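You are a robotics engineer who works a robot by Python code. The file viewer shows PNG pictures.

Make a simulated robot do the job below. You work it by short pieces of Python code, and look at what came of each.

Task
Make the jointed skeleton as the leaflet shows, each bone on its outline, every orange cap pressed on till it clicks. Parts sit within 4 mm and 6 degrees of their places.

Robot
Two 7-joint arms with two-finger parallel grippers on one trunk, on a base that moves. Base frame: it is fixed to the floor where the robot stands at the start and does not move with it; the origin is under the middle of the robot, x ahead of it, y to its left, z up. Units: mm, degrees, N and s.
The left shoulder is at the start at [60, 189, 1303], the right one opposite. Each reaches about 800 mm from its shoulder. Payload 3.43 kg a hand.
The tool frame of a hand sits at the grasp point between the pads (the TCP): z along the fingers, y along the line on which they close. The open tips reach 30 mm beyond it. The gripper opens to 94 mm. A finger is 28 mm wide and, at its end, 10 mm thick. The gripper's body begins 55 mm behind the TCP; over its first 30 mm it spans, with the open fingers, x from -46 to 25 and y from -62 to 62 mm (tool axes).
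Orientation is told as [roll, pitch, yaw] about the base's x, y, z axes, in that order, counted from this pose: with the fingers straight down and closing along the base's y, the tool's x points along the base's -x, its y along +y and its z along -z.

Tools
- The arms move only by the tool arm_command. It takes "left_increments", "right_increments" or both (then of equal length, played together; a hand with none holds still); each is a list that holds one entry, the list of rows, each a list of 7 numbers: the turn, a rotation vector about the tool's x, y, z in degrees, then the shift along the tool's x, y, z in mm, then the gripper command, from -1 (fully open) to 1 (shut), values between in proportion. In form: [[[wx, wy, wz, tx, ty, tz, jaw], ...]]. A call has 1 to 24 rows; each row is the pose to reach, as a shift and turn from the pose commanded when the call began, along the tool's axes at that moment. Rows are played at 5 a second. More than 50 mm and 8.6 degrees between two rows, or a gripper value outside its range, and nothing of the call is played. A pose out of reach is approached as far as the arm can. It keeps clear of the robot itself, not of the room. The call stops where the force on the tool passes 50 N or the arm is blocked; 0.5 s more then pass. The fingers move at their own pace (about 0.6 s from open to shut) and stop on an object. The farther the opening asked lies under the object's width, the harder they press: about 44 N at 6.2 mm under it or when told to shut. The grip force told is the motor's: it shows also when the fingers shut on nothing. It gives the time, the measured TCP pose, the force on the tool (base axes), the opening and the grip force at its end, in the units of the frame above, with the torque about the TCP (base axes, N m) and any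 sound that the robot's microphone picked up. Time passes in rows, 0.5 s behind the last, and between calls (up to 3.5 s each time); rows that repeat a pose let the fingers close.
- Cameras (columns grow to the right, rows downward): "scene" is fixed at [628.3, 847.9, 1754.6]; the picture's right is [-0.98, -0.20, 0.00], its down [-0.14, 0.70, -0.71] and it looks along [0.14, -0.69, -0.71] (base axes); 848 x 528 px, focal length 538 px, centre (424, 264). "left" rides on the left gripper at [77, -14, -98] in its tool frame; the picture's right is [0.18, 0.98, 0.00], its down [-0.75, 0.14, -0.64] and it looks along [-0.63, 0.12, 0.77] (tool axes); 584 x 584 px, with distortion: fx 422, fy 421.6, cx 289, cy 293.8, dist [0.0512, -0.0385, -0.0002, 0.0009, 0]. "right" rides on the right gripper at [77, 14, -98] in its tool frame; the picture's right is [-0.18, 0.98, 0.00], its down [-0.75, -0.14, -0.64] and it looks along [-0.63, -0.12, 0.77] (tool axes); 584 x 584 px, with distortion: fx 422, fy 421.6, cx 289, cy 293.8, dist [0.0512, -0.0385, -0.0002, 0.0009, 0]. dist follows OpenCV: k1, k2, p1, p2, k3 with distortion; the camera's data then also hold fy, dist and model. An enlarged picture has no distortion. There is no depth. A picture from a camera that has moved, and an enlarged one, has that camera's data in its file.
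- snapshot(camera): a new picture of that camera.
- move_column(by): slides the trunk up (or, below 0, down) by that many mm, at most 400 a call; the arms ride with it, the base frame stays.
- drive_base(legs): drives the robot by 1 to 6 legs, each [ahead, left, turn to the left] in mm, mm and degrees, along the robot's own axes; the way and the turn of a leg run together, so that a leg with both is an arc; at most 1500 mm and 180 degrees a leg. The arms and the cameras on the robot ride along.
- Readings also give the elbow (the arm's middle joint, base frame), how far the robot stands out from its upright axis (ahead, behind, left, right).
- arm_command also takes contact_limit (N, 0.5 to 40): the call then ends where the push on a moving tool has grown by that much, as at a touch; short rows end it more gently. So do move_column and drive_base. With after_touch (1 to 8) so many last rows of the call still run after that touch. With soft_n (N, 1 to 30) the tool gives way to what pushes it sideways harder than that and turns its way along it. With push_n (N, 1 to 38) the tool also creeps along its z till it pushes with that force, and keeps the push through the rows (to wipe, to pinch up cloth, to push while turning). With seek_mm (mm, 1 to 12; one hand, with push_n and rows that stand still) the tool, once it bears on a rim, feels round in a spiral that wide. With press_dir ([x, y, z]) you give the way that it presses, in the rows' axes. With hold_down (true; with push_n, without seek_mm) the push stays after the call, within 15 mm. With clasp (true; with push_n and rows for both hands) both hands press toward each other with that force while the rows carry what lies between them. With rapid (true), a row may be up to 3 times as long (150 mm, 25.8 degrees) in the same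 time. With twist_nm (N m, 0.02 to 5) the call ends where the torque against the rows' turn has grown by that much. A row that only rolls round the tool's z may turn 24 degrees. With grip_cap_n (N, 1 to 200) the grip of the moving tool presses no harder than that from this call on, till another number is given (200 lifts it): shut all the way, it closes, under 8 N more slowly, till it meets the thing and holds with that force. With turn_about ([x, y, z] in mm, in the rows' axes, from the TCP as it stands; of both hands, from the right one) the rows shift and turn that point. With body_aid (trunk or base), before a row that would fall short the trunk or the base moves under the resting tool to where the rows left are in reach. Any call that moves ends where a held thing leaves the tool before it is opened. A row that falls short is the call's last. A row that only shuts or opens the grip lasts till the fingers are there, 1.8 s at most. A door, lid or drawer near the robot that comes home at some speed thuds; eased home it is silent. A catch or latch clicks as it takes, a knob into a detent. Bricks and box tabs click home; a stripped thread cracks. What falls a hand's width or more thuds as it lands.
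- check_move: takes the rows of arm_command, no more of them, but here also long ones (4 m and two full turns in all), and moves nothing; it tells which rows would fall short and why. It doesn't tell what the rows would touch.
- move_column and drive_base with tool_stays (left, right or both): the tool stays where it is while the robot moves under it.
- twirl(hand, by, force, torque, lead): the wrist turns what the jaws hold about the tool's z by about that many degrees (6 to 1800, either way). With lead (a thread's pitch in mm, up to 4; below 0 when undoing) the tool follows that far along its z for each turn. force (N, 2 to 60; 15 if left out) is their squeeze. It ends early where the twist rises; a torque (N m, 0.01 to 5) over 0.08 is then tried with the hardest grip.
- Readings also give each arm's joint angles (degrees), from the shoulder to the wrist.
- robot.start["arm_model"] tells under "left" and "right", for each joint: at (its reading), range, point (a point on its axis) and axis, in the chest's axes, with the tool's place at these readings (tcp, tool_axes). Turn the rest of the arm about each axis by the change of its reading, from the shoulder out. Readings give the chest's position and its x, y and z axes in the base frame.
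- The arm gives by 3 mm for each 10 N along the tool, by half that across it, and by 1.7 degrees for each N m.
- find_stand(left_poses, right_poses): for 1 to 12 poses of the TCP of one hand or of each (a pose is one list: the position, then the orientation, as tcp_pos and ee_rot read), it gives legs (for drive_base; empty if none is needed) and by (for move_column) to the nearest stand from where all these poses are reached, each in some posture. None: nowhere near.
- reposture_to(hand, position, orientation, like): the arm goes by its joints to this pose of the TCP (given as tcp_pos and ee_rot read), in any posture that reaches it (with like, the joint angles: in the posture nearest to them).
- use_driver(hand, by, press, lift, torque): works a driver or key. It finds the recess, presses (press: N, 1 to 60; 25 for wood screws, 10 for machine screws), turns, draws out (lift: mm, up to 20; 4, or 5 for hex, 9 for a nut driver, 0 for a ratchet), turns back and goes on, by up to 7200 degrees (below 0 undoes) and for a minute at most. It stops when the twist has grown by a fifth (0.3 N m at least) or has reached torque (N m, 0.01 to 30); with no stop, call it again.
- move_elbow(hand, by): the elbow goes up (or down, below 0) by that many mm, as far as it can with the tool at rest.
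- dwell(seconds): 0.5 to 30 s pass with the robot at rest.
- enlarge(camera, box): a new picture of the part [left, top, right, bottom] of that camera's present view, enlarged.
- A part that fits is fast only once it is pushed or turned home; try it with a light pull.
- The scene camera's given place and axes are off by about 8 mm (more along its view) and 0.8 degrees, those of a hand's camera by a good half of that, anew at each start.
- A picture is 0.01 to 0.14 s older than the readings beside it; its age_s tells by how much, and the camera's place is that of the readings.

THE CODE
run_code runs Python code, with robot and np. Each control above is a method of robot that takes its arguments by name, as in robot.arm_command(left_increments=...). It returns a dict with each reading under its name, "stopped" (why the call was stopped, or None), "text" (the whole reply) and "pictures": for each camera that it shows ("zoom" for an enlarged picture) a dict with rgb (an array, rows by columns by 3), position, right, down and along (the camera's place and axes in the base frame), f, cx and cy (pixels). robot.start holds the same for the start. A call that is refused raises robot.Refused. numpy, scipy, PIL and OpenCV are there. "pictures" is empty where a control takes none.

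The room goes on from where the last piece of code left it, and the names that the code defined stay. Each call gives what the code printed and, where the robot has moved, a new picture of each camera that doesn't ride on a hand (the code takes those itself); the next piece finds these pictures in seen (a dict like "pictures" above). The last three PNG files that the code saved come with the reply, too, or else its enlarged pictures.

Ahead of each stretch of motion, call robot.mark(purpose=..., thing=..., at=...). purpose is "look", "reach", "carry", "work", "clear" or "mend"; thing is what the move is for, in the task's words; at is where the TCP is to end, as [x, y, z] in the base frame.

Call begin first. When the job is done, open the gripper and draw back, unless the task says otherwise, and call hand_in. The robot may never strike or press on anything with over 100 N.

Request:
begin()

```text
The code runs in /workdir/runs/start0.
clock: 0.0
left_tcp_pos: [410.7, 52.0, 1172.5]
left_ee_rot: [0.0, 0.2, -0.1]
left_wrist_force: [-0.3, 0.7, 0.9]
left_moment: [-0.02, -0.01, 0.04]
left_gripper_width: 94.1
left_grip_force: 0.2
left_joint angles: [-21.4, 24.1, 7.3, 109.4, 0.0, 39.3, 21.4]
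left_elbow: [226.8, 123.1, 1564.0]
right_tcp_pos: [341.9, -231.8, 1162.3]
right_ee_rot: [0.1, 0.1, -0.1]
right_wrist_force: [-0.1, 1.0, 0.0]
right_moment: [-0.05, -0.01, -0.01]
right_gripper_width: 94.1
right_grip_force: 0.1
right_joint angles: [8.6, 10.1, 14.2, 127.2, 0.0, 28.4, -8.6]
right_elbow: [184.4, -210.9, 1590.7]
trunk travel left (down, up): [-875.0, 115.0]
robot x, y, heading: [2.1, -0.3, 0.1]
stands out: [463.0, 259.0, 273.0, 294.0]
chest position: [1.3, -0.5, 1303.6]
chest axes: [[1.0, 0.0, -0.0013], [0.0, 1.0, 0.0005], [0.0013, -0.0005, 1.0]]
at 0 s; pictures: scene
```

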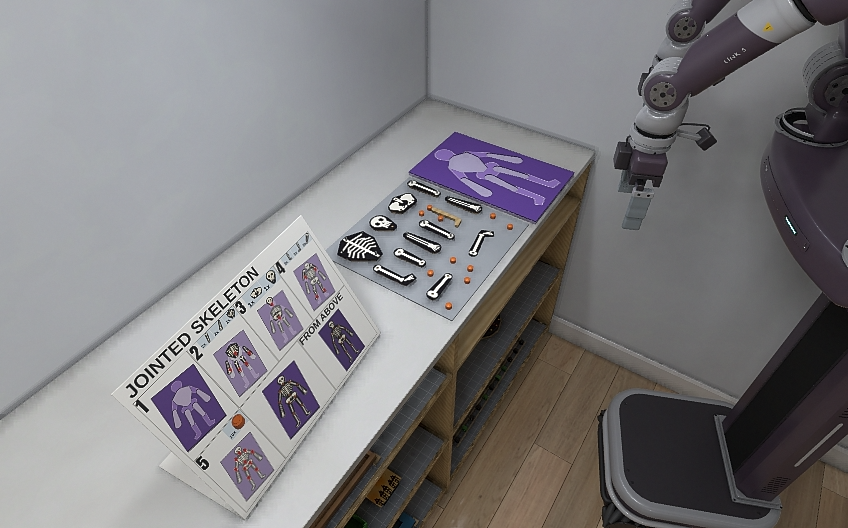

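```python
from PIL import Image
import cv2
print(robot.start.keys())
print(robot.start['arm_model'])
def sv(p,name):
    Image.fromarray(p['rgb']).save(name)
r=robot.enlarge(camera='scene',box=[105,205,385,525]); print(r['pictures']['zoom']['rgb'].shape); sv(r['pictures']['zoom'],'a.png')
r=robot.enlarge(camera='scene',box=[330,120,590,330]); sv(r['pictures']['zoom'],'b.png')
print({k:v for k,v in r['pictures']['zoom'].items() if k!='rgb'})
```

```text
dict_keys(['stopped', 'text', 'clock', 'left_tcp_pos', 'left_ee_rot', 'left_wrist_force', 'left_moment', 'left_gripper_width', 'left_grip_force', 'left_joint angles', 'left_elbow', 'right_tcp_pos', 'right_ee_rot', 'right_wrist_force', 'right_moment', 'right_gripper_width', 'right_grip_force', 'right_joint angles', 'right_elbow', 'trunk travel left (down, up)', 'robot x, y, heading', 'stands out', 'chest position', 'chest axes', 'pictures', 'arm_model'])
{'left': {'at': [-21.43, 24.11, 7.25, 109.37, -0.01, 39.26, 21.43], 'range': [[-129.0, 129.0], [-18.0, 155.0], [-26.0, 95.0], [2.0, 147.0], [-164.0, 164.0], [-115.0, 55.0], [-172.0, 172.0]], 'point': [[58.4, 189.4, -99.6], [58.3, 189.5, 0.4], [118.5, 165.9, 145.4], [222.8, 124.9, 263.1], [298.8, 95.1, 218.1], [407.4, 52.5, 75.9], [407.5, 52.4, 5.9]], 'axis': [[-0.0013, 0.0005, 1.0], [0.3654, 0.9308, 0.0], [0.3654, 0.9308, 0.0], [0.3654, 0.9308, 0.0], [-0.5902, 0.2317, 0.7733], [0.3655, 0.9308, 0.0001], [-0.0016, 0.0005, 1.0]], 'slides': [False, False, False, False, False, False, False], 'tcp': [407.7, 52.3, -129.1], 'tool_axes': [[-1.0, 0.0001, -0.0016], [0.0001, 1.0, -0.0005], [0.0016, -0.0005, -1.0]]}, 'right': {'at': [8.64, 10.13, 14.21, 127.2, 0.01, 28.44, -8.64], 'range': [[-129.0, 129.0], [-18.0, 155.0], [-26.0, 95.0], [2.0, 147.0], [-164.0, 164.0], [-115.0, 55.0], [-172.0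, 172.0]], 'point': [[58.4, -188.2, -99.4], [58.3, -188.2, 0.6], [85.7, -192.3, 156.9], [181.5, -206.8, 287.4], [252.5, -217.6, 227.9], [339.3, -230.8, 66.3], [339.4, -230.9, -3.7]], 'axis': [[0.0013, -0.0005, -1.0], [0.1502, 0.9887, -0.0003], [0.1502, 0.9887, -0.0003], [0.1502, 0.9887, -0.0003], [0.4723, -0.072, -0.8785], [0.1503, 0.9886, -0.0003], [0.0016, -0.0005, -1.0]], 'slides': [False, False, False, False, False, False, False], 'tcp': [339.7, -230.9, -138.7], 'tool_axes': [[-1.0, 0.0, -0.0016], [0.0, 1.0, -0.0005], [0.0016, -0.0005, -1.0]]}}
(528, 848, 3)
{'position': array([ 628.3,  847.9, 1754.6]), 'right': array([-0.9808, -0.1951,  0.    ]), 'down': array([-0.1383,  0.6954, -0.7052]), 'along': array([ 0.1376, -0.6916, -0.709 ]), 'f': 1351.9, 'cx': 333.5, 'cy': 362.1, 'age_s': 0.072}
at 0 s; pictures: a.png, b.png
```

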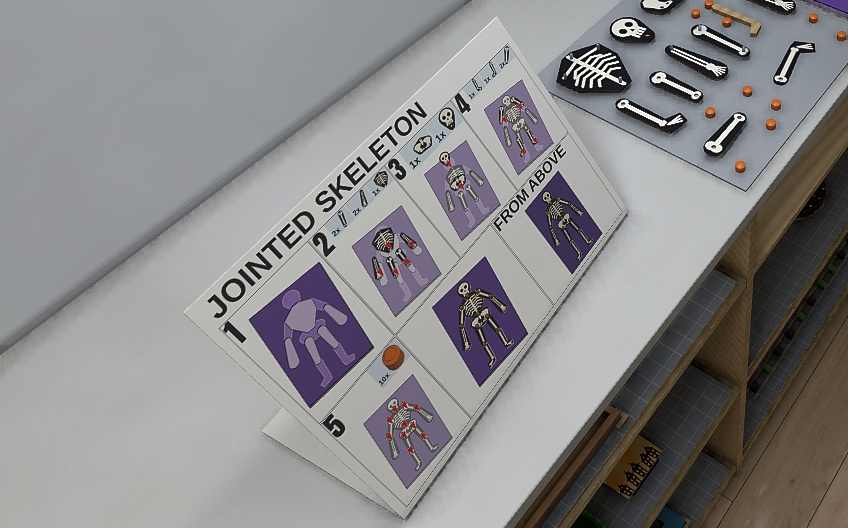

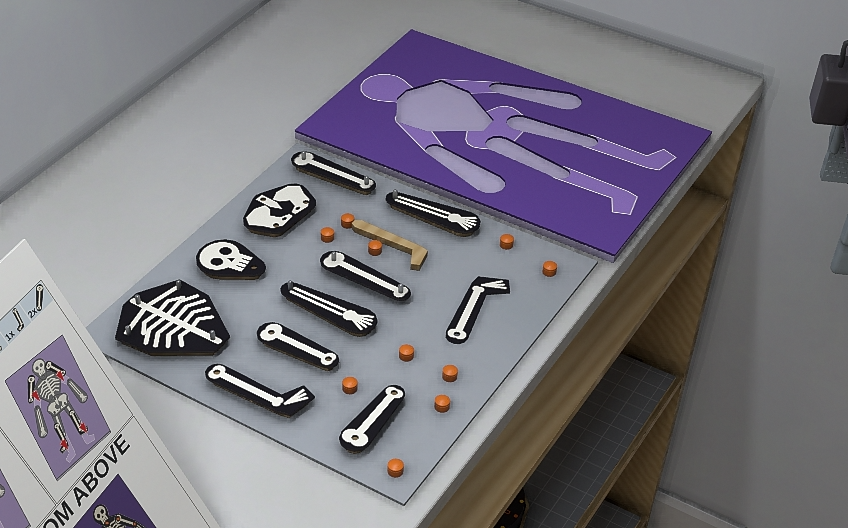

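```python
r=robot.enlarge(camera='scene',box=[170,290,310,410]); sv(r['pictures']['zoom'],'a.png')
r=robot.enlarge(camera='scene',box=[235,225,375,345]); sv(r['pictures']['zoom'],'b.png')
r=robot.enlarge(camera='scene',box=[190,350,350,510]); sv(r['pictures']['zoom'],'c.png')
```

```text
at 0 s; pictures: a.png, b.png, c.png
```

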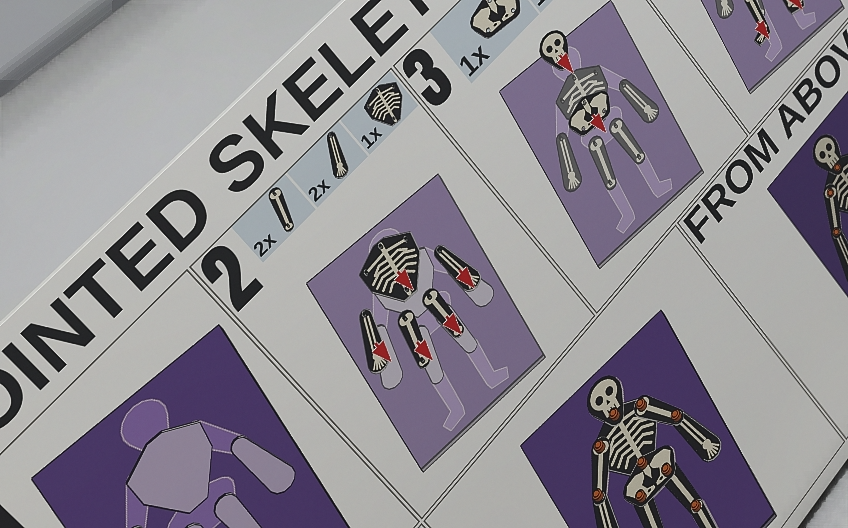

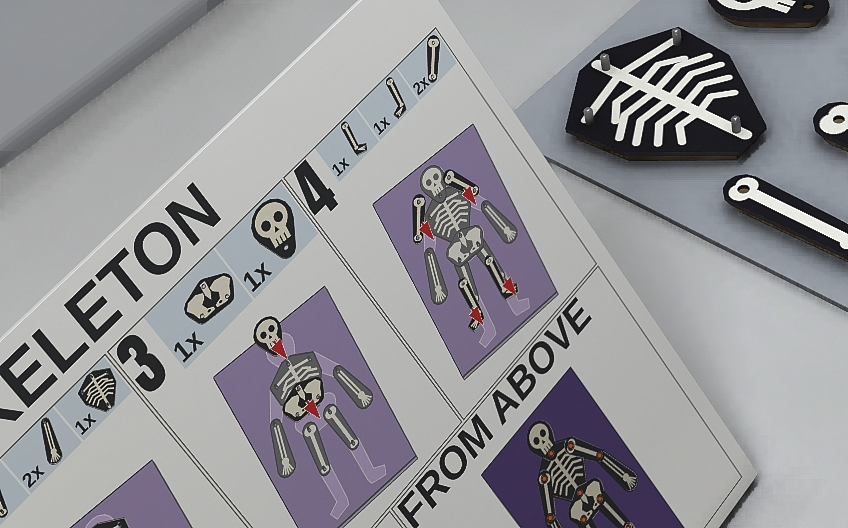

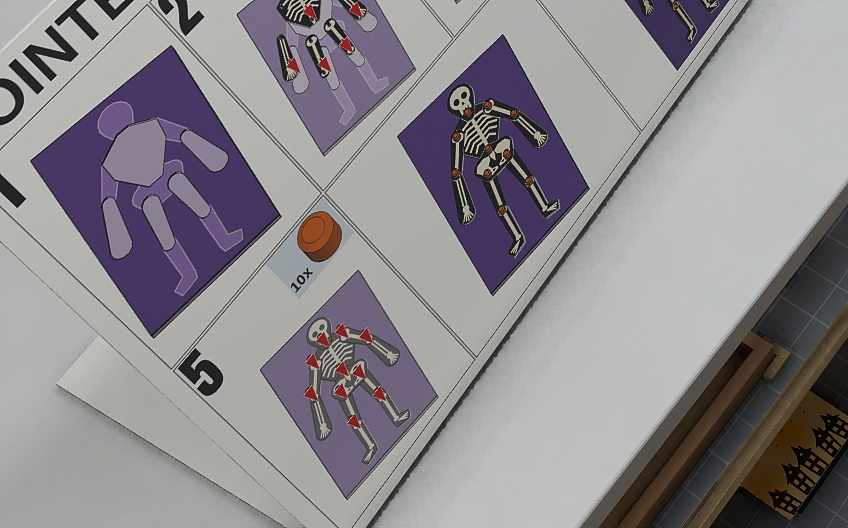

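```python
r=robot.enlarge(camera='scene',box=[330,205,471,293]); sv(r['pictures']['zoom'],'a.png'); Z1=r['pictures']['zoom']
r=robot.enlarge(camera='scene',box=[380,170,521,258]); sv(r['pictures']['zoom'],'b.png'); Z2=r['pictures']['zoom']
r=robot.enlarge(camera='scene',box=[425,132,580,225]); sv(r['pictures']['zoom'],'c.png'); Z3=r['pictures']['zoom']
```

```text
at 0 s; pictures: a.png, b.png, c.png
```

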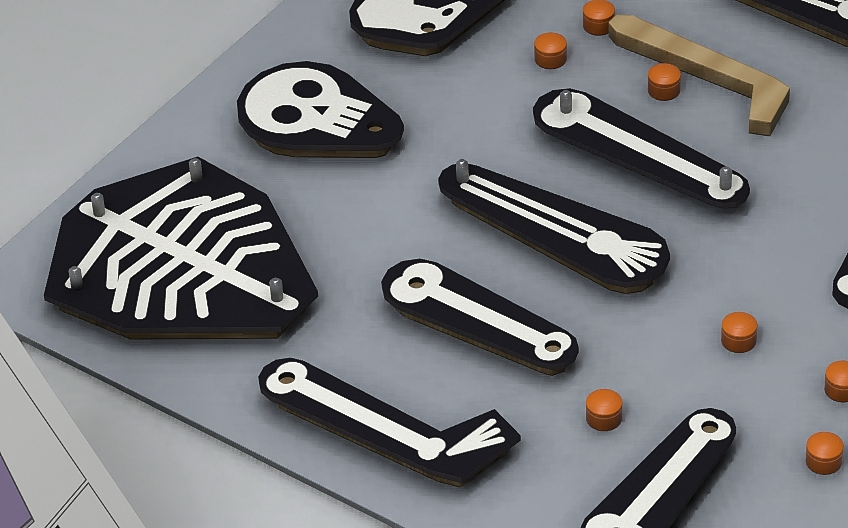

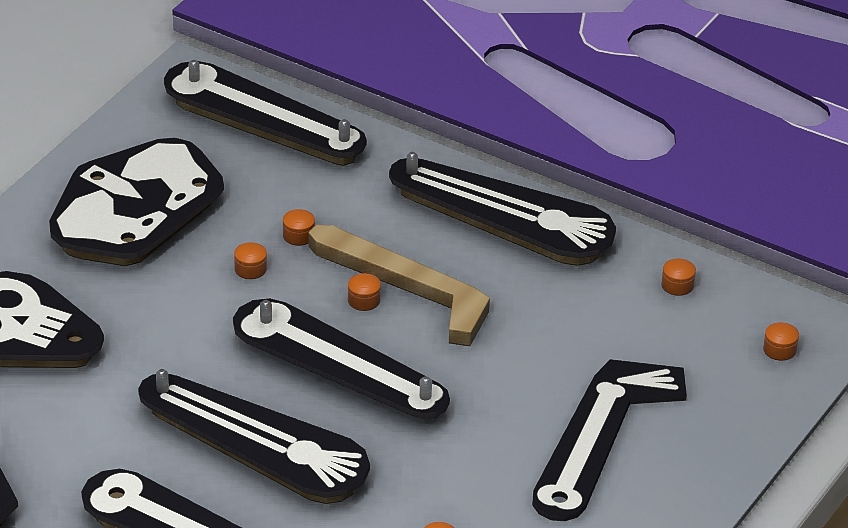

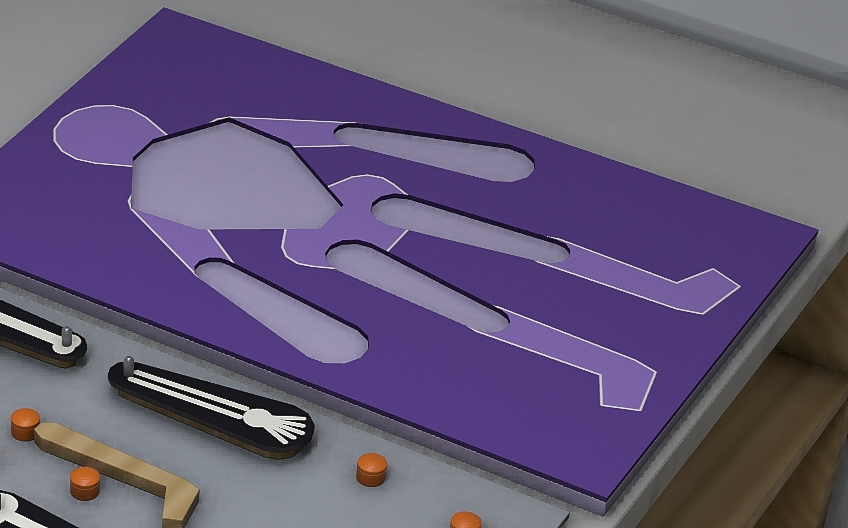

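```python
r=robot.snapshot(camera='left'); L0=r['pictures']['left']; sv(L0,'a.png'); print({k:v for k,v in L0.items() if k!='rgb'})
r=robot.snapshot(camera='right'); R0=r['pictures']['right']; sv(R0,'b.png'); print({k:v for k,v in R0.items() if k!='rgb'})
r=robot.enlarge(camera='scene',box=[365,235,506,323]); sv(r['pictures']['zoom'],'c.png'); Z4=r['pictures']['zoom']
print(r['text'])
```

```text
{'position': array([ 333.5,   36.3, 1270.4]), 'right': array([-1.846e-01,  9.828e-01,  3.000e-04]), 'down': array([0.7543, 0.1414, 0.6412]), 'along': array([ 0.6301,  0.1186, -0.7674]), 'f': 422.0, 'cx': 289.0, 'cy': 293.8, 'fy': 421.6, 'dist': array([ 0.0512, -0.0385, -0.0002,  0.0009,  0.    ]), 'model': 'radial', 'age_s': 0.051}
{'position': array([ 267.3, -217.6, 1259.3]), 'right': array([ 1.835e-01,  9.830e-01, -1.000e-04]), 'down': array([ 0.7547, -0.1408,  0.6407]), 'along': array([ 0.6299, -0.1176, -0.7677]), 'f': 422.0, 'cx': 289.0, 'cy': 293.8, 'fy': 421.6, 'dist': array([ 0.0512, -0.0385, -0.0002,  0.0009,  0.    ]), 'model': 'radial', 'age_s': 0.049}
6.00 times; it has an f, cx and cy of its own
at 0 s; pictures: a.png, b.png, c.png
```

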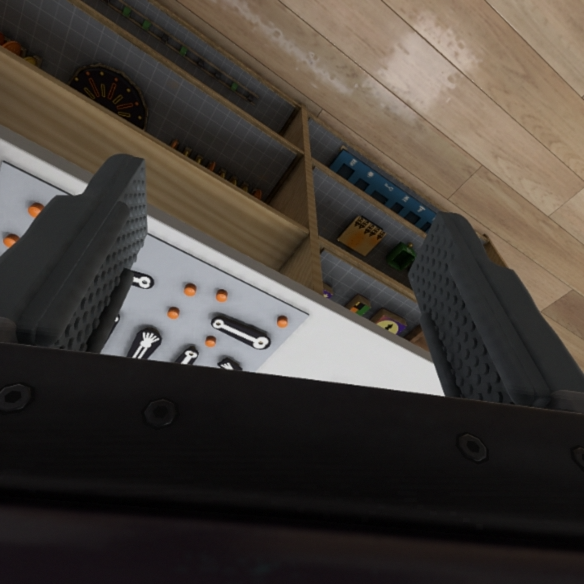

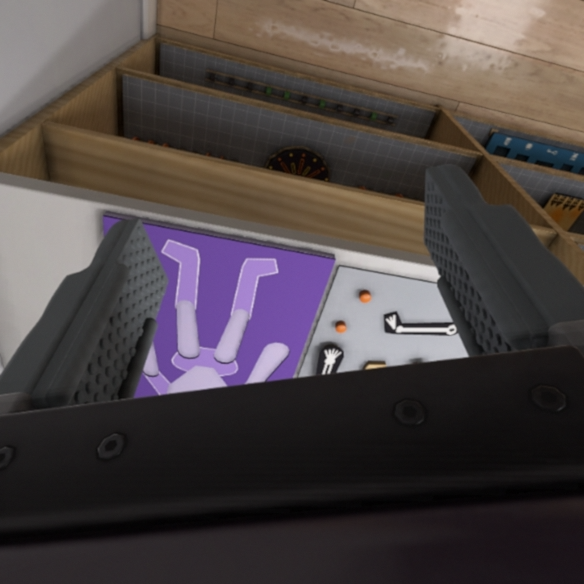

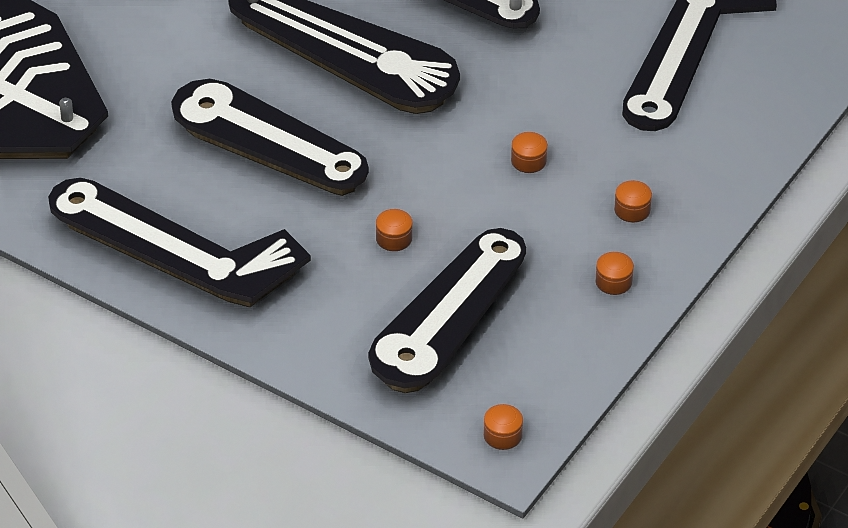

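```python
from scipy.spatial.transform import Rotation as Rot
def ray(c,u,v):
    if 'dist' in c and c.get('dist') is not None:
        K=np.array([[c['f'],0,c['cx']],[0,c['fy'],c['cy']],[0,0,1.]])
        x,y=cv2.undistortPoints(np.array([[[u,v]]],float),K,np.array(c['dist'],float))[0,0]
    else:
        x,y=(u-c['cx'])/c['f'],(v-c['cy'])/c['f']
    d=np.array(c['along'])+x*np.array(c['right'])+y*np.array(c['down'])
    return np.array(c['position'],float),d/np.linalg.norm(d)
def onz(c,u,v,z):
    o,d=ray(c,u,v); return o+d*(z-o[2])/d[2]
def proj(c,P):
    P=np.atleast_2d(P)-np.array(c['position'])
    X=P@np.array(c['right']);Y=P@np.array(c['down']);Z=P@np.array(c['along'])
    x,y=X/Z,Y/Z
    if 'dist' in c and c.get('dist') is not None:
        k1,k2,p1,p2,k3=c['dist']; r2=x*x+y*y; s=1+k1*r2+k2*r2*r2+k3*r2**3
        xd=x*s+2*p1*x*y+p2*(r2+2*x*x); yd=y*s+p1*(r2+2*y*y)+2*p2*x*y
        return np.c_[c['f']*xd+c['cx'],c['fy']*yd+c['cy']]
    return np.c_[c['f']*x+c['cx'],c['f']*y+c['cy']]
def tri(obs):
    A=np.zeros((3,3));b=np.zeros(3)
    rs=[ray(*o) for o in obs]
    for o,d in rs:
        M=np.eye(3)-np.outer(d,d);A+=M;b+=M@o
    P=np.linalg.solve(A,b)
    return P,[round(float(np.linalg.norm(np.cross(P-o,d))),1) for o,d in rs]
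np.set_printoptions(precision=2,suppress=True,linewidth=160)
print(tri([(Z4,503,423),(L0,283,321.5)]))
print(tri([(Z4,614,270),(L0,222,294.5)]))
print(tri([(Z4,632,198),(L0,190,289)]))
print(tri([(Z4,529,149),(L0,173.5,313)]))
print(tri([(Z2,781,338),(R0,365,296),(L0,36,210)]))
print(tri([(Z2,678,273),(R0,341,327),(L0,11,241)]))
print('board',tri([(Z3,817,231),(R0,103,214)]),tri([(Z3,608,500),(R0,334,259)]))
print('mat',tri([(Z4,524,514),(L0,309,315)]))
r=robot.enlarge(camera='right',box=[90,180,470,420]); sv(r['pictures']['zoom'],'a.png'); RZ0=r['pictures']['zoom']; print(RZ0['rgb'].shape)
r=robot.enlarge(camera='scene',box=[420,195,470,235]); sv(r['pictures']['zoom'],'b.png')
r=robot.enlarge(camera='left',box=[90,240,330,400]); sv(r['pictures']['zoom'],'c.png'); LZ0=r['pictures']['zoom']
```

```text
(array([720.65,  98.01, 864.35]), [4.5, 4.5])
(array([691.81,  13.51, 861.45]), [5.2, 5.2])
(array([690.68, -26.72, 860.48]), [5.0, 5.0])
(array([734.71, -45.95, 860.84]), [4.2, 4.2])
(array([ 610.98, -189.64,  863.1 ]), [5.6, 2.6, 6.5])
(array([ 658.12, -224.36,  862.69]), [5.0, 3.2, 6.6])
board (array([ 454.28, -454.42,  862.78]), [5.1, 5.1]) (array([ 550.66, -219.27,  866.67]), [2.2, 2.2])
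mat (array([707.71, 131.52, 857.64]), [3.6, 3.6])
(584, 584, 3)
at 0 s; pictures: a.png, b.png, c.png
```

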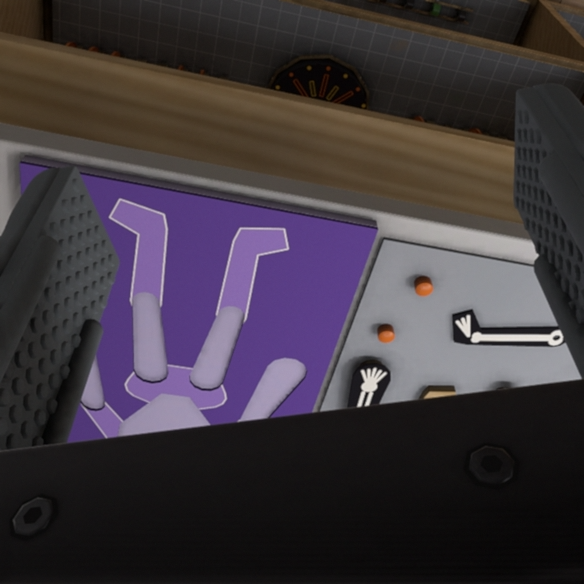

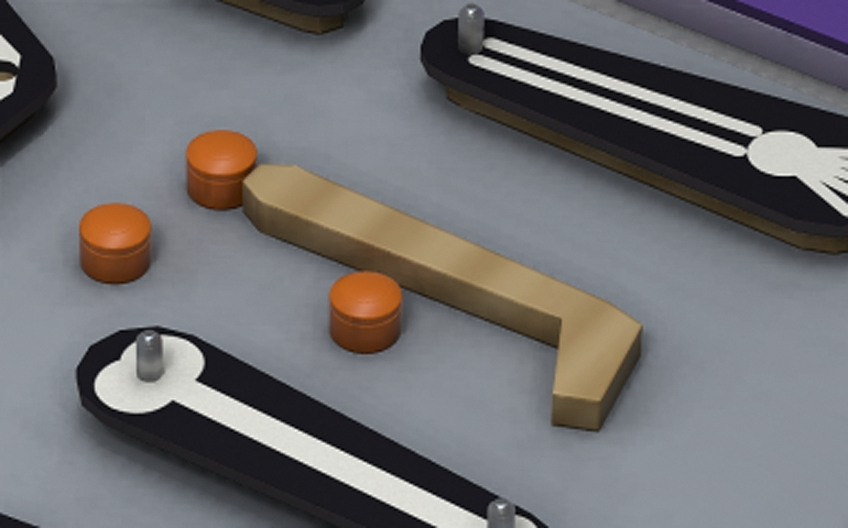

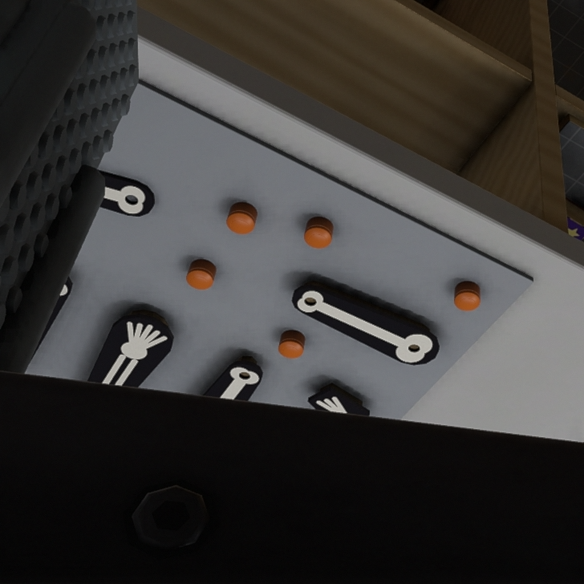

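```python
S0=robot.start['pictures']['scene']
ZS=[]
for box in [[330,205,471,293],[380,170,521,258],[365,235,506,323],[400,125,541,213],[445,145,586,233],[400,190,541,278]]:
    ZS.append(robot.enlarge(camera='scene',box=box)['pictures']['zoom'])
A=onz(Z3,817,231,862);B=onz(Z3,608,500,862);C=onz(Z3,164,8,862)
print(A,B,C,np.linalg.norm(A-B),np.linalg.norm(A-C),np.degrees(np.arctan2(*(C-A)[1::-1])),np.degrees(np.arctan2(*(B-A)[1::-1])))
def ortho(cams,z,org,ang,xr,yr,s=2.0):
    # picture up = +x', left = +y'
    xs=np.arange(xr[1],xr[0],-1/s);ys=np.arange(yr[1],yr[0],-1/s)
    X,Y=np.meshgrid(xs,ys,indexing='ij')
    ca,sa=np.cos(np.radians(ang)),np.sin(np.radians(ang))
    P=np.c_[org[0]+ca*X.ravel()-sa*Y.ravel(),org[1]+sa*X.ravel()+ca*Y.ravel(),np.full(X.size,z)]
    out=np.zeros(X.shape+(3,),np.uint8);best=np.full(X.shape,-1.)
    for c in cams:
        uv=proj(c,P).astype(np.float32).reshape(X.shape+(2,))
        h,w=c['rgb'].shape[:2]
        m=np.minimum(np.minimum(uv[...,0],w-1-uv[...,0]),np.minimum(uv[...,1],h-1-uv[...,1]))
        im=cv2.remap(c['rgb'],uv[...,0],uv[...,1],cv2.INTER_CUBIC)
        k=(m>0)&(m>best);out[k]=im[k];best[k]=m[k]
    return out
o=ortho(ZS,862,(0,0),-23,(570,1040),(-270,440),2)
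Image.fromarray(o).save('a.png');print(o.shape)
r=robot.enlarge(camera='scene',box=[455,220,510,262]); sv(r['pictures']['zoom'],'b.png')
```

```text
[ 456.89 -462.4   862.  ] [ 551.72 -227.28  862.  ] [ 820.19 -608.9   862.  ] 253.5244353481975 391.7192636914938 -21.96169748545094 68.03396719635889
(940, 1420, 3)
at 0 s; pictures: a.png, b.png
```

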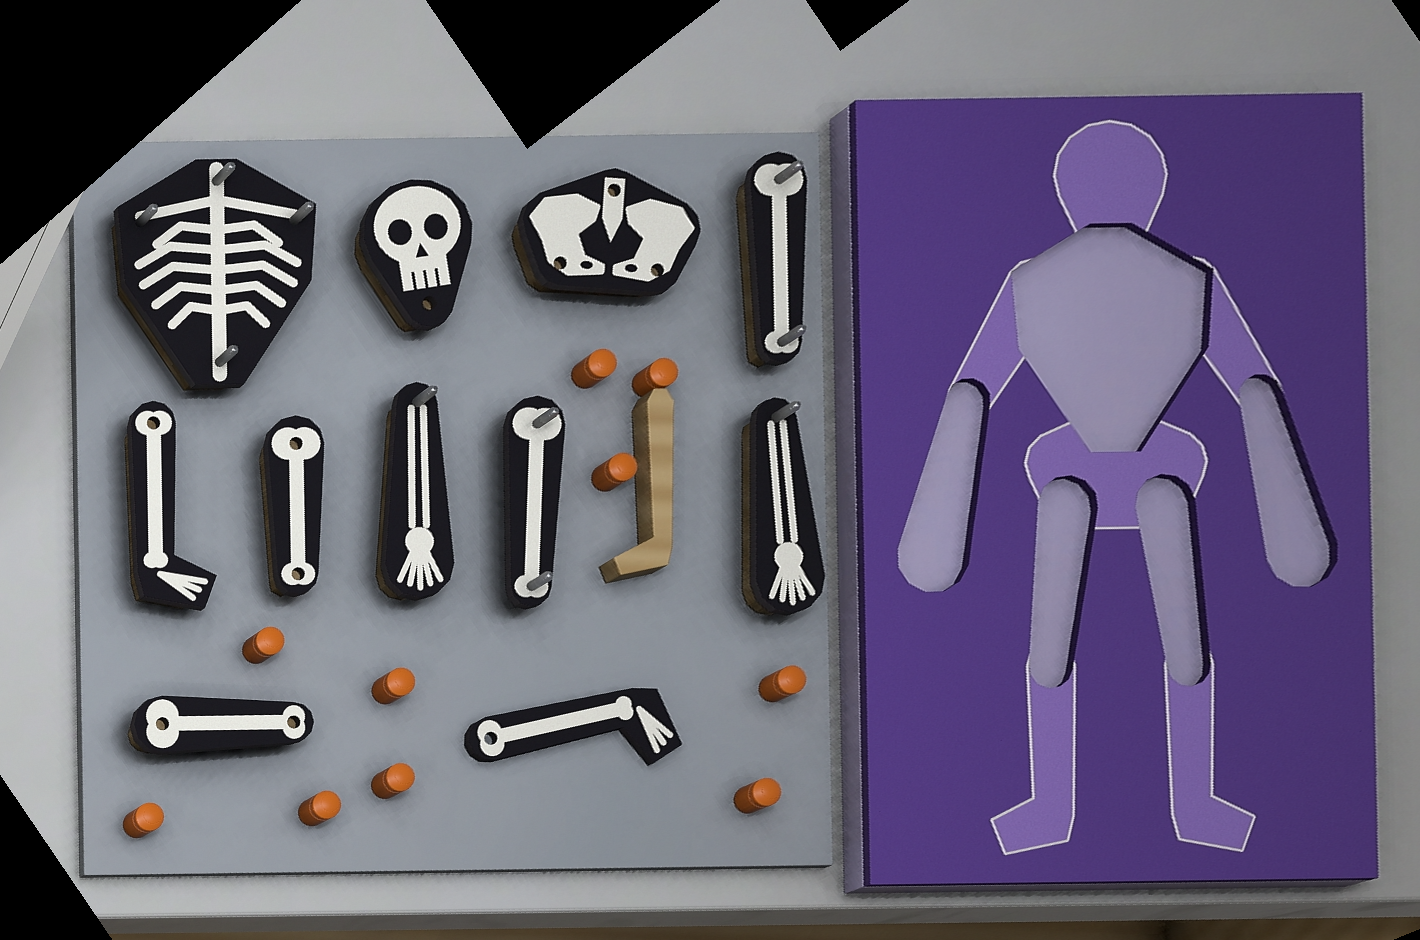

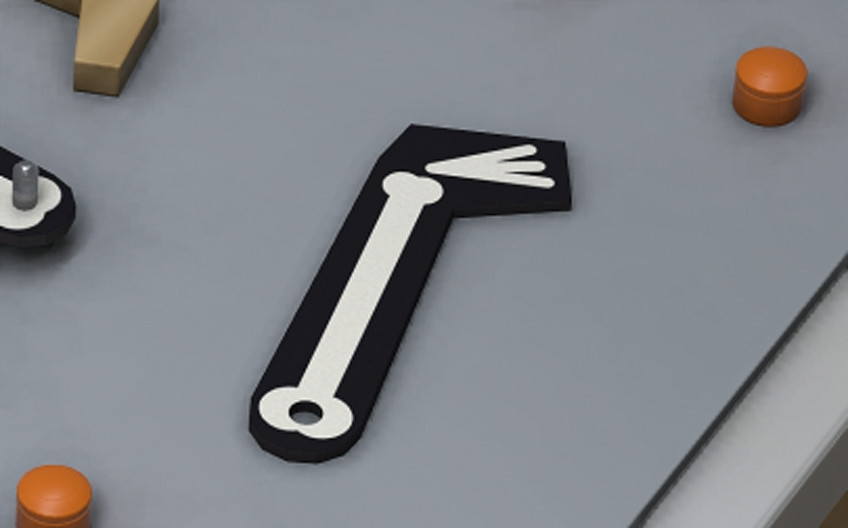

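```python
def toB(P,ang=-22):
    P=np.array(P,float);ca,sa=np.cos(np.radians(ang)),np.sin(np.radians(ang))
    return np.array([ca*P[0]+sa*P[1],-sa*P[0]+ca*P[1]]+list(P[2:]))
def frB(P,ang=-22):
    return toB(P,-ang)
for nm,uv,z in [('bench corner',(594,149),850),('back corner',(428,97),850),('edge',(305,527),850),('edge2',(440,352),850),('wallfloor',(553,336),0),('wallfloor2',(735,402),0),('leaflet',(380,335),850),('leaflet2',(247,518),850),('leaflet top',(302,216),1050)]:
    P=onz(S0,*uv,z);print(nm,P,toB(P))
for z in (150,200,250,300):
    print(z,[onz(S0,*uv,z) for uv in [(606,410),(604,470),(630,391),(630,510),(720,400)]])
r=robot.enlarge(camera='scene',box=[560,340,848,528]); sv(r['pictures']['zoom'],'b.png')
r=robot.enlarge(camera='scene',box=[560,0,848,260]); sv(r['pictures']['zoom'],'a.png')
pts=[(935,315),(925,215),(925,120),(950,-133),(640,360),(780,-220),(650,-170)]
poses=[list(frB((x,y,885)))+[0,0,-22] for x,y in pts]
print(robot.find_stand(left_poses=poses)['text'])
print(robot.find_stand(right_poses=poses)['text'])
```

```text
bench corner [ 396.69 -613.93  850.  ] [ 597.79 -420.62  850.  ]
back corner [ 948.17 -830.36  850.  ] [1190.18 -414.7   850.  ]
edge [874.65 583.29 850.  ] [592.46 868.47 850.  ]
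edge2 [722.42 207.54 850.  ] [592.07 463.05 850.  ]
wallfloor [ 374.48 -561.34    0.  ] [ 557.5  -380.18    0.  ]
wallfloor2 [-288.79 -386.19    0.  ] [-123.09 -466.25    0.  ]
leaflet [853.4 189.5 850. ] [720.27 495.39 850.  ]
leaflet2 [971.29 588.46 850.  ] [680.12 909.46 850.  ]
leaflet top [1034.54   74.19 1050.  ] [ 931.42  456.34 1050.  ]
150 [array([ 215.01, -165.7 ,  150.  ]), array([228.91,  44.11, 150.  ]), array([ 131.98, -255.54,  150.  ]), array([159.46, 150.77, 150.  ]), array([-162.46, -278.86,  150.  ])]
200 [array([ 227.89, -134.11,  200.  ]), array([241.36,  69.16, 200.  ]), array([ 147.44, -221.15,  200.  ]), array([174.06, 172.5 , 200.  ]), array([-137.82, -243.75,  200.  ])]
250 [array([ 240.77, -102.53,  250.  ]), array([253.8,  94.2, 250. ]), array([ 162.91, -186.77,  250.  ]), array([188.67, 194.22, 250.  ]), array([-113.18, -208.64,  250.  ])]
300 [array([253.65, -70.94, 300.  ]), array([266.25, 119.25, 300.  ]), array([ 178.37, -152.39,  300.  ]), array([203.28, 215.94, 300.  ]), array([ -88.54, -173.53,  300.  ])]
legs: [[300.0, 0.0, 0.0], [0.0, 0.0, -90.0]]
by: -200.0
legs: None
by: None
at 0 s; pictures: scene, b.png, a.png
```

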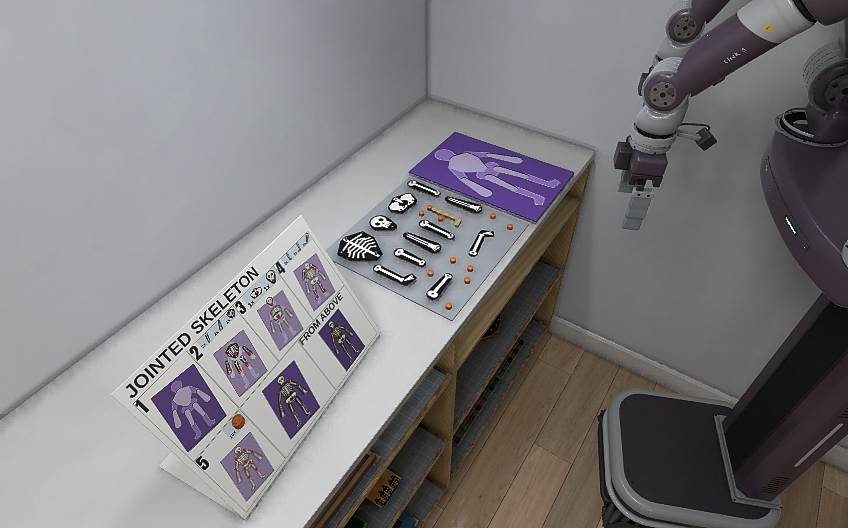

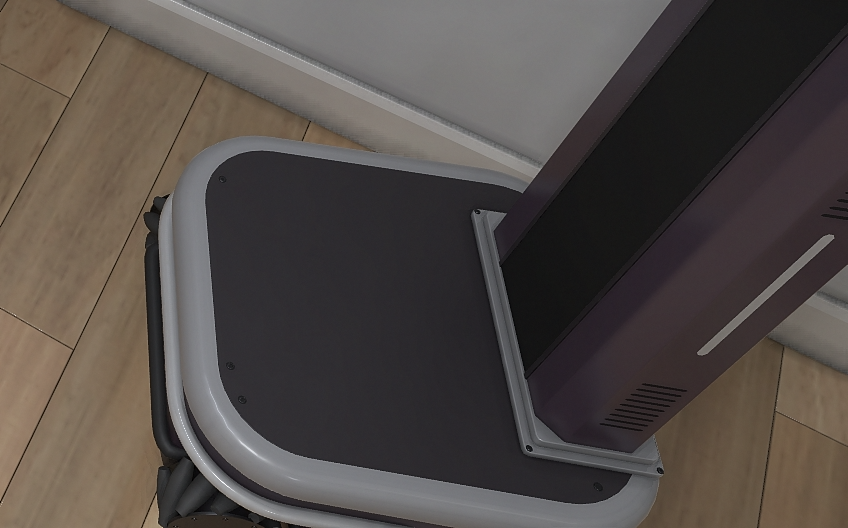

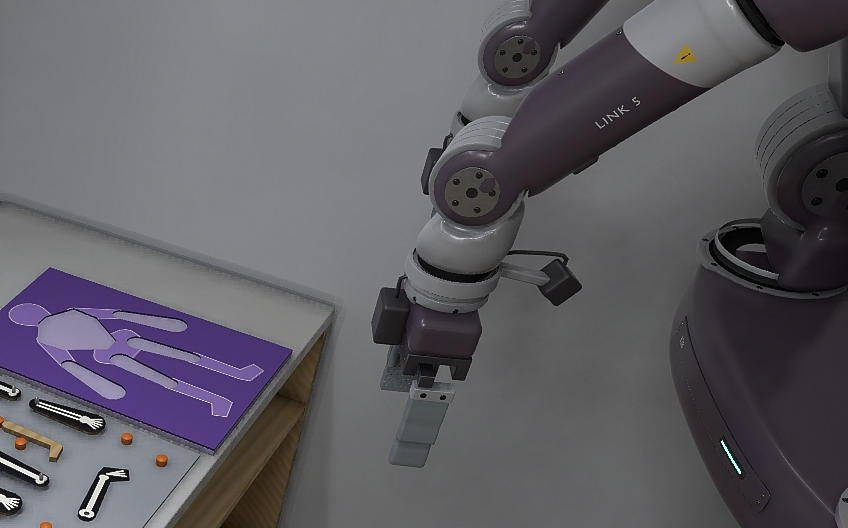

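```python
r=robot.enlarge(camera='scene',box=[380,300,640,528]); sv(r['pictures']['zoom'],'a.png'); ZA=r['pictures']['zoom']
r=robot.enlarge(camera='left',box=[200,70,440,330]); sv(r['pictures']['zoom'],'b.png'); LZ1=r['pictures']['zoom']
r=robot.enlarge(camera='right',box=[0,0,584,300]); sv(r['pictures']['zoom'],'c.png'); RZ1=r['pictures']['zoom']
print(robot.start['text'])
```

```text
clock: 0.0
left_tcp_pos: [410.7, 52.0, 1172.5]
left_ee_rot: [0.0, 0.2, -0.1]
left_wrist_force: [-0.3, 0.7, 0.9]
left_moment: [-0.02, -0.01, 0.04]
left_gripper_width: 94.1
left_grip_force: 0.2
left_joint angles: [-21.4, 24.1, 7.3, 109.4, 0.0, 39.3, 21.4]
left_elbow: [226.8, 123.1, 1564.0]
right_tcp_pos: [341.9, -231.8, 1162.3]
right_ee_rot: [0.1, 0.1, -0.1]
right_wrist_force: [-0.1, 1.0, 0.0]
right_moment: [-0.05, -0.01, -0.01]
right_gripper_width: 94.1
right_grip_force: 0.1
right_joint angles: [8.6, 10.1, 14.2, 127.2, 0.0, 28.4, -8.6]
right_elbow: [184.4, -210.9, 1590.7]
trunk travel left (down, up): [-875.0, 115.0]
robot x, y, heading: [2.1, -0.3, 0.1]
stands out: [463.0, 259.0, 273.0, 294.0]
chest position: [1.3, -0.5, 1303.6]
chest axes: [[1.0, 0.0, -0.0013], [0.0, 1.0, 0.0005], [0.0013, -0.0005, 1.0]]
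at 0 s; pictures: a.png, b.png, c.png
```

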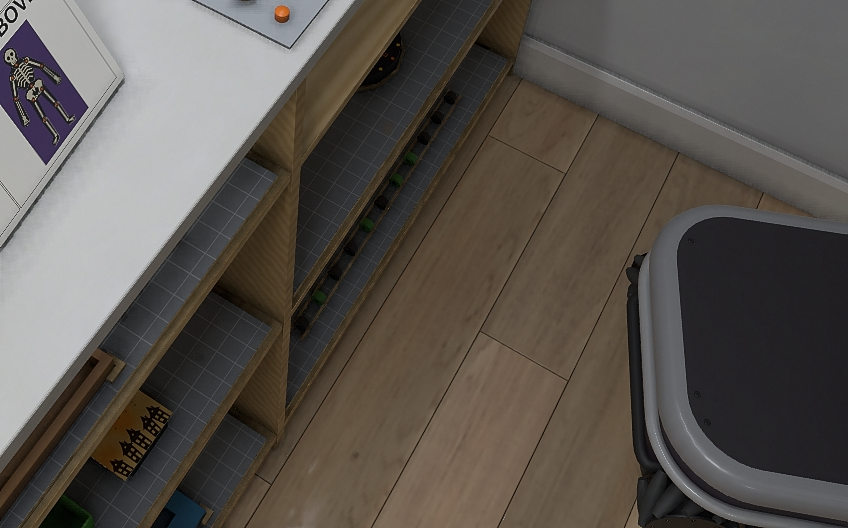

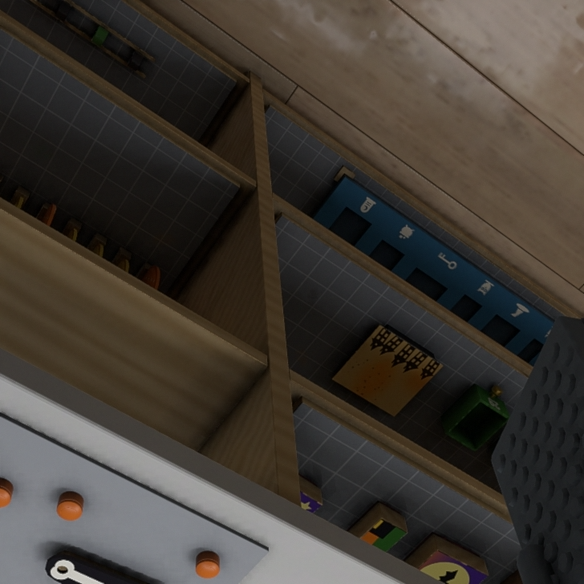

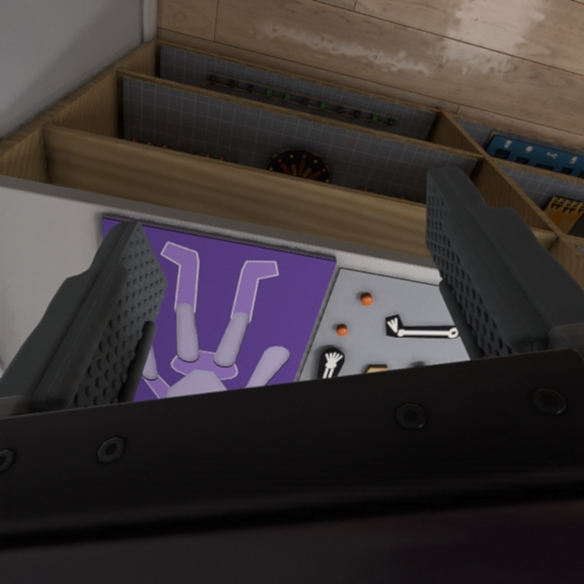

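```python
for nm,c,uv,z in [('div L',LZ1,(254,72),0),('div S',ZA,(279,446),0),('div R',RZ1,(444,110),0),('corner R',RZ1,(158,38),0),('corner S',ZA,(513,73),0),
   ('edge L',LZ1,(0,378),850),('edge L',LZ1,(420,582),850),('edge R',RZ1,(0,186),850),('edge R',RZ1,(420,261),850),('wall S',ZA,(520,80),0),('wall S',ZA,(760,192),0),('wall R',RZ1,(158,5),0),('plank',ZA,(483,331),0),('plank',ZA,(567,381),0)]:
    P=onz(c,*uv,z);print(nm,P,toB(P))
print(tri([(LZ1,254,72),(ZA,279,446),(RZ1,444,110)]))
for z in (60,100,150,200): print('wheel',z,onz(ZA,628,272,z),onz(ZA,640,478,z),onz(ZA,628,300,z),onz(ZA,634,450,z))
# planar model of the right arm with a vertical tool
l1,l2,l3,l4=158.9,162.6,273.2,205.
def planar(r,dz,tilt=0):
    # r: horizontal distance shoulder->TCP, dz: shoulder above TCP; returns best min joint margin
    wx=r-l4*np.sin(np.radians(tilt));wz=-dz+l4*np.cos(np.radians(tilt));best=(-99,None)
    for q3 in np.arange(-24,94,2.):
        ex=l2*np.sin(np.radians(q3));ez=l1+l2*np.cos(np.radians(q3));a=np.hypot(ex,ez);off=np.degrees(np.arctan2(ex,ez))
        d=np.hypot(wx,wz)
        if d>a+l3 or d<abs(a-l3):continue
        A=np.degrees(np.arccos((a*a+d*d-l3*l3)/(2*a*d)));Bb=180-np.degrees(np.arccos((a*a+l3*l3-d*d)/(2*a*l3)))
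        u=np.degrees(np.arctan2(wx,wz))-A
        q2=u-off;q4=u+Bb-q2-q3;q6=180-tilt-(q2+q3+q4)
        m=min(q2+18,155-q2,q4-2,147-q4,55-q6,q6+115)
        if m>best[0]:best=(round(m,1),np.round([q2,q3,q4,q6]))
    return best
for dz in (300,340,380,420):
    print(dz,[(r,planar(r,dz)[0]) for r in (150,180,220,450,500,520,530,540)])
```

```text
div L [676.77 141.29   0.  ] [574.56 384.53   0.  ]
div S [691.1  144.47   0.  ] [586.66 392.84   0.  ]
div R [708.86 141.19   0.  ] [604.36 396.45   0.  ]
corner R [ 395.56 -582.65    0.  ] [ 585.02 -392.05    0.  ]
corner S [ 393.4  -580.75   -0.  ] [ 582.31 -391.09   -0.  ]
edge L [617.97 -27.21 850.  ] [583.16 206.27 850.  ]
edge L [719.54 232.56 850.  ] [580.03 485.17 850.  ]
edge R [ 403.62 -544.9   850.  ] [ 578.35 -354.02  850.  ]
edge R [ 577.9  -121.12  850.  ] [581.19 104.19 850.  ]
wall S [ 380.79 -567.53    0.  ] [ 565.67 -383.56    0.  ]
wall S [  -9.76 -413.14    0.  ] [ 145.71 -386.71    0.  ]
wall R [ 329.45 -556.33    0.  ] [ 513.87 -392.4     0.  ]
plank [420.43 -82.92   0.  ] [420.88  80.62   0.  ]
plank [297.03 -29.15   0.  ] [286.32  84.24   0.  ]
(array([692.1 , 141.85,  -0.23]), [14.7, 2.5, 16.0])
wheel 60 [ 219.75 -187.72   60.  ] [212.81 116.67  60.  ] [ 221.05 -141.38   60.  ] [219.42  80.57  60.  ]
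wheel 100 [ 229.39 -163.27  100.  ] [222.62 133.93 100.  ] [ 230.66 -118.02  100.  ] [229.08  98.68 100.  ]
wheel 150 [ 241.45 -132.72  150.  ] [234.88 155.5  150.  ] [242.68 -88.84 150.  ] [241.14 121.32 150.  ]
wheel 200 [ 253.5  -102.16  200.  ] [247.13 177.08 200.  ] [254.7  -59.65 200.  ] [253.2  143.96 200.  ]
300 [(150, np.float64(36.6)), (180, np.float64(38.7)), (220, np.float64(43.0)), (450, np.float64(20.2)), (500, np.float64(9.8)), (520, np.float64(5.1)), (530, np.float64(2.6)), (540, np.float64(-0.2))]
340 [(150, np.float64(44.4)), (180, np.float64(46.7)), (220, np.float64(49.8)), (450, np.float64(23.3)), (500, np.float64(12.3)), (520, np.float64(7.3)), (530, np.float64(4.5)), (540, np.float64(1.5))]
380 [(150, np.float64(53.6)), (180, np.float64(54.7)), (220, np.float64(57.7)), (450, np.float64(25.5)), (500, np.float64(13.8)), (520, np.float64(8.3)), (530, np.float64(5.3)), (540, np.float64(1.8))]
420 [(150, np.float64(62.1)), (180, np.float64(63.1)), (220, np.float64(65.4)), (450, np.float64(26.7)), (500, np.float64(14.2)), (520, np.float64(8.0)), (530, np.float64(4.4)), (540, np.float64(-0.0))]
at 0 s; pictures: none, as the robot has not moved
```

```python
robot.mark(purpose='reach',thing='stand beside the bench to reach the bones and the board',at=[643,102,1162])
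r=robot.drive_base(legs=[[170,-60,55]])
print(r['text']); LAST=r
R1=robot.snapshot(camera='right')['pictures']['right']; sv(R1,'a.png')
r=robot.enlarge(camera='scene',box=[440,280,848,528]); sv(r['pictures']['zoom'],'b.png'); ZA=r['pictures']['zoom']
```

```text
clock: 2.9
left_tcp_pos: [365.4, 388.1, 1172.7]
left_ee_rot: [0.0, 0.0, 54.9]
left_wrist_force: [-0.6, -1.0, -1.0]
left_moment: [0.0, 0.01, 0.03]
left_gripper_width: 94.1
left_grip_force: 0.0
left_joint angles: [-21.4, 24.0, 7.2, 109.4, 0.0, 39.4, 21.4]
left_elbow: [200.6, 281.4, 1562.5]
right_tcp_pos: [556.9, 169.9, 1162.9]
right_ee_rot: [0.1, 0.1, 54.8]
right_wrist_force: [0.2, 0.8, -0.4]
right_moment: [0.05, 0.01, 0.0]
right_gripper_width: 94.1
right_grip_force: 0.0
right_joint angles: [8.6, 10.1, 14.2, 127.2, 0.0, 28.5, -8.7]
right_elbow: [445.1, 52.6, 1588.8]
trunk travel left (down, up): [-875.0, 115.0]
robot x, y, heading: [171.7, 21.8, 54.9]
stands out: [462.0, 259.0, 273.0, 294.0]
chest position: [172.8, 25.7, 1302.6]
chest axes: [[0.5767, 0.8169, -0.0006], [-0.8169, 0.5767, 0.0005], [0.0008, 0.0002, 1.0]]
at 3 s; pictures: scene, a.png, b.png
```

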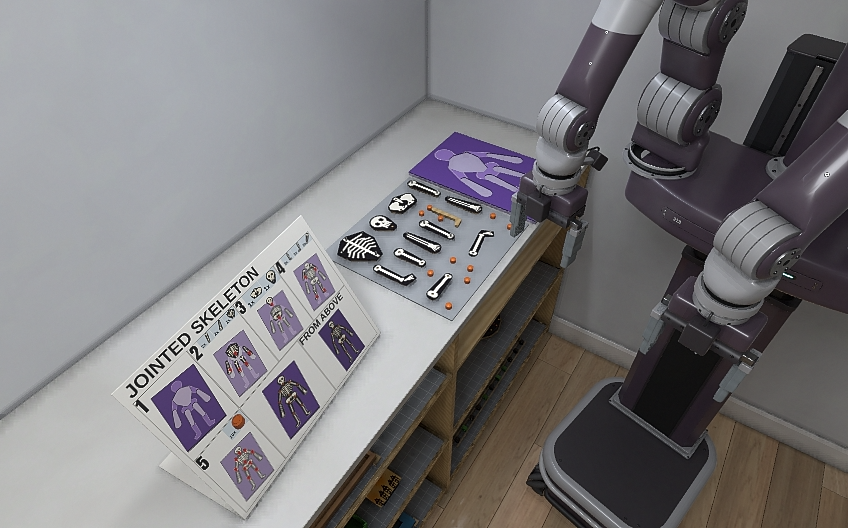

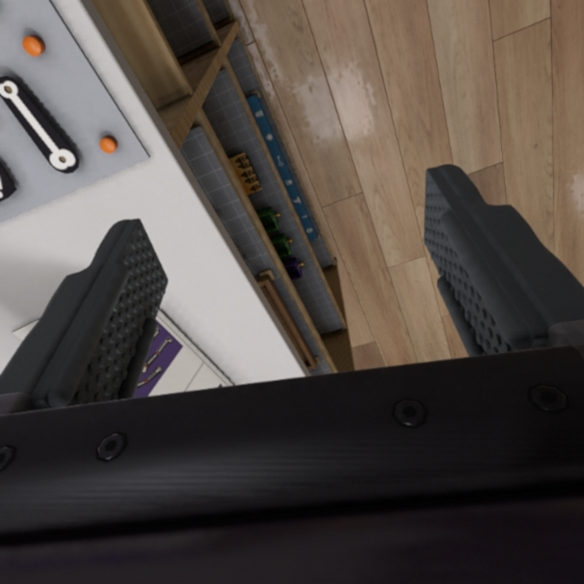

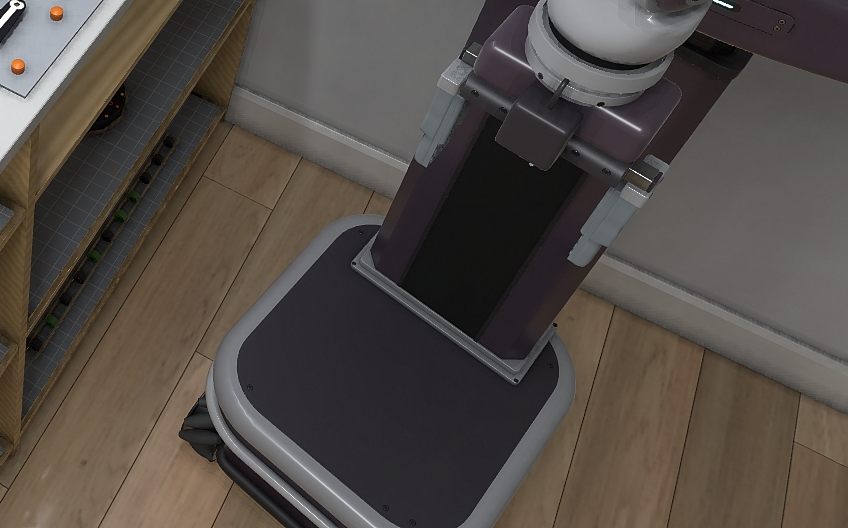

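```python
for z in (40,80,120,160): print('wheel',z,toB(onz(ZA,179,434,z)),toB(onz(ZA,200,396,z)))
for z in (250,300): print('shell',z,toB(onz(ZA,207,385,z)),toB(onz(ZA,220,345,z)),toB(onz(ZA,325,228,z)))
print('carcass',toB(onz(ZA,2,462,0)),toB(onz(ZA,223,119,0)))
print('base',toB((171.7,21.8)))
print(tri([(R1,149,157),(L0,309,315)]),tri([(R1,108,145),(L0,283,321.5)]))
for uv in [(150,115),(305,372)]: print(toB(onz(R1,*uv,850)))
```

```text
wheel 40 [384.76 242.34  40.  ] [383.31 169.38  40.  ]
wheel 80 [381.96 260.52  80.  ] [380.55 189.26  80.  ]
wheel 120 [379.17 278.7  120.  ] [377.79 209.14 120.  ]
wheel 160 [376.37 296.88 160.  ] [375.03 229.01 160.  ]
shell 250 [367.36 253.91 250.  ] [376.81 189.1  250.  ] [320.53 -79.26 250.  ]
shell 300 [363.95 279.42 300.  ] [373.09 216.76 300.  ] [318.69 -42.68 300.  ]
carcass [597.85 414.12   0.  ] [ 586.84 -390.07    0.  ]
base [151.03  84.53]
(array([720.5 , 133.83, 841.45]), [3.6, 3.6]) (array([734.04,  99.26, 847.95]), [4.3, 4.3])
[592.06 357.32 850.  ]
[601.19 757.24 850.  ]
at 3 s; pictures: none, as the robot has not moved
```

```python
robot.mark(purpose='reach',thing='stand beside the bench to reach the bones and the board',at=[680,90,1162])
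r=robot.drive_base(legs=[[42,-101,-7]])
print(r['text']); LAST=r
R2=robot.snapshot(camera='right')['pictures']['right']; sv(R2,'a.png')
print(toB(r['robot x, y, heading'][:2]),toB(r['right_tcp_pos']))
```

```text
clock: 4.7
left_tcp_pos: [515.2, 332.7, 1173.2]
left_ee_rot: [0.1, 0.1, 47.9]
left_wrist_force: [0.2, -0.3, -0.2]
left_moment: [-0.02, -0.04, 0.01]
left_gripper_width: 94.1
left_grip_force: 0.0
left_joint angles: [-21.5, 24.0, 7.2, 109.4, -0.1, 39.4, 21.5]
left_elbow: [336.5, 242.2, 1566.9]
right_tcp_pos: [679.2, 92.8, 1161.3]
right_ee_rot: [0.1, 0.1, 47.8]
right_wrist_force: [0.0, 0.1, 0.4]
right_moment: [0.01, -0.03, 0.03]
right_gripper_width: 94.1
right_grip_force: 0.0
right_joint angles: [8.6, 10.1, 14.2, 127.2, 0.1, 28.5, -8.7]
right_elbow: [556.9, -8.1, 1591.3]
trunk travel left (down, up): [-875.0, 115.0]
robot x, y, heading: [276.9, -6.1, 47.8]
stands out: [463.0, 262.0, 272.0, 295.0]
chest position: [278.4, -4.2, 1303.3]
chest axes: [[0.6717, 0.7408, -0.0015], [-0.7408, 0.6717, 0.0011], [0.0018, 0.0004, 1.0]]
[259.02  98.07] [ 594.98  340.48 1161.3 ]
at 5 s; pictures: scene, a.png
```

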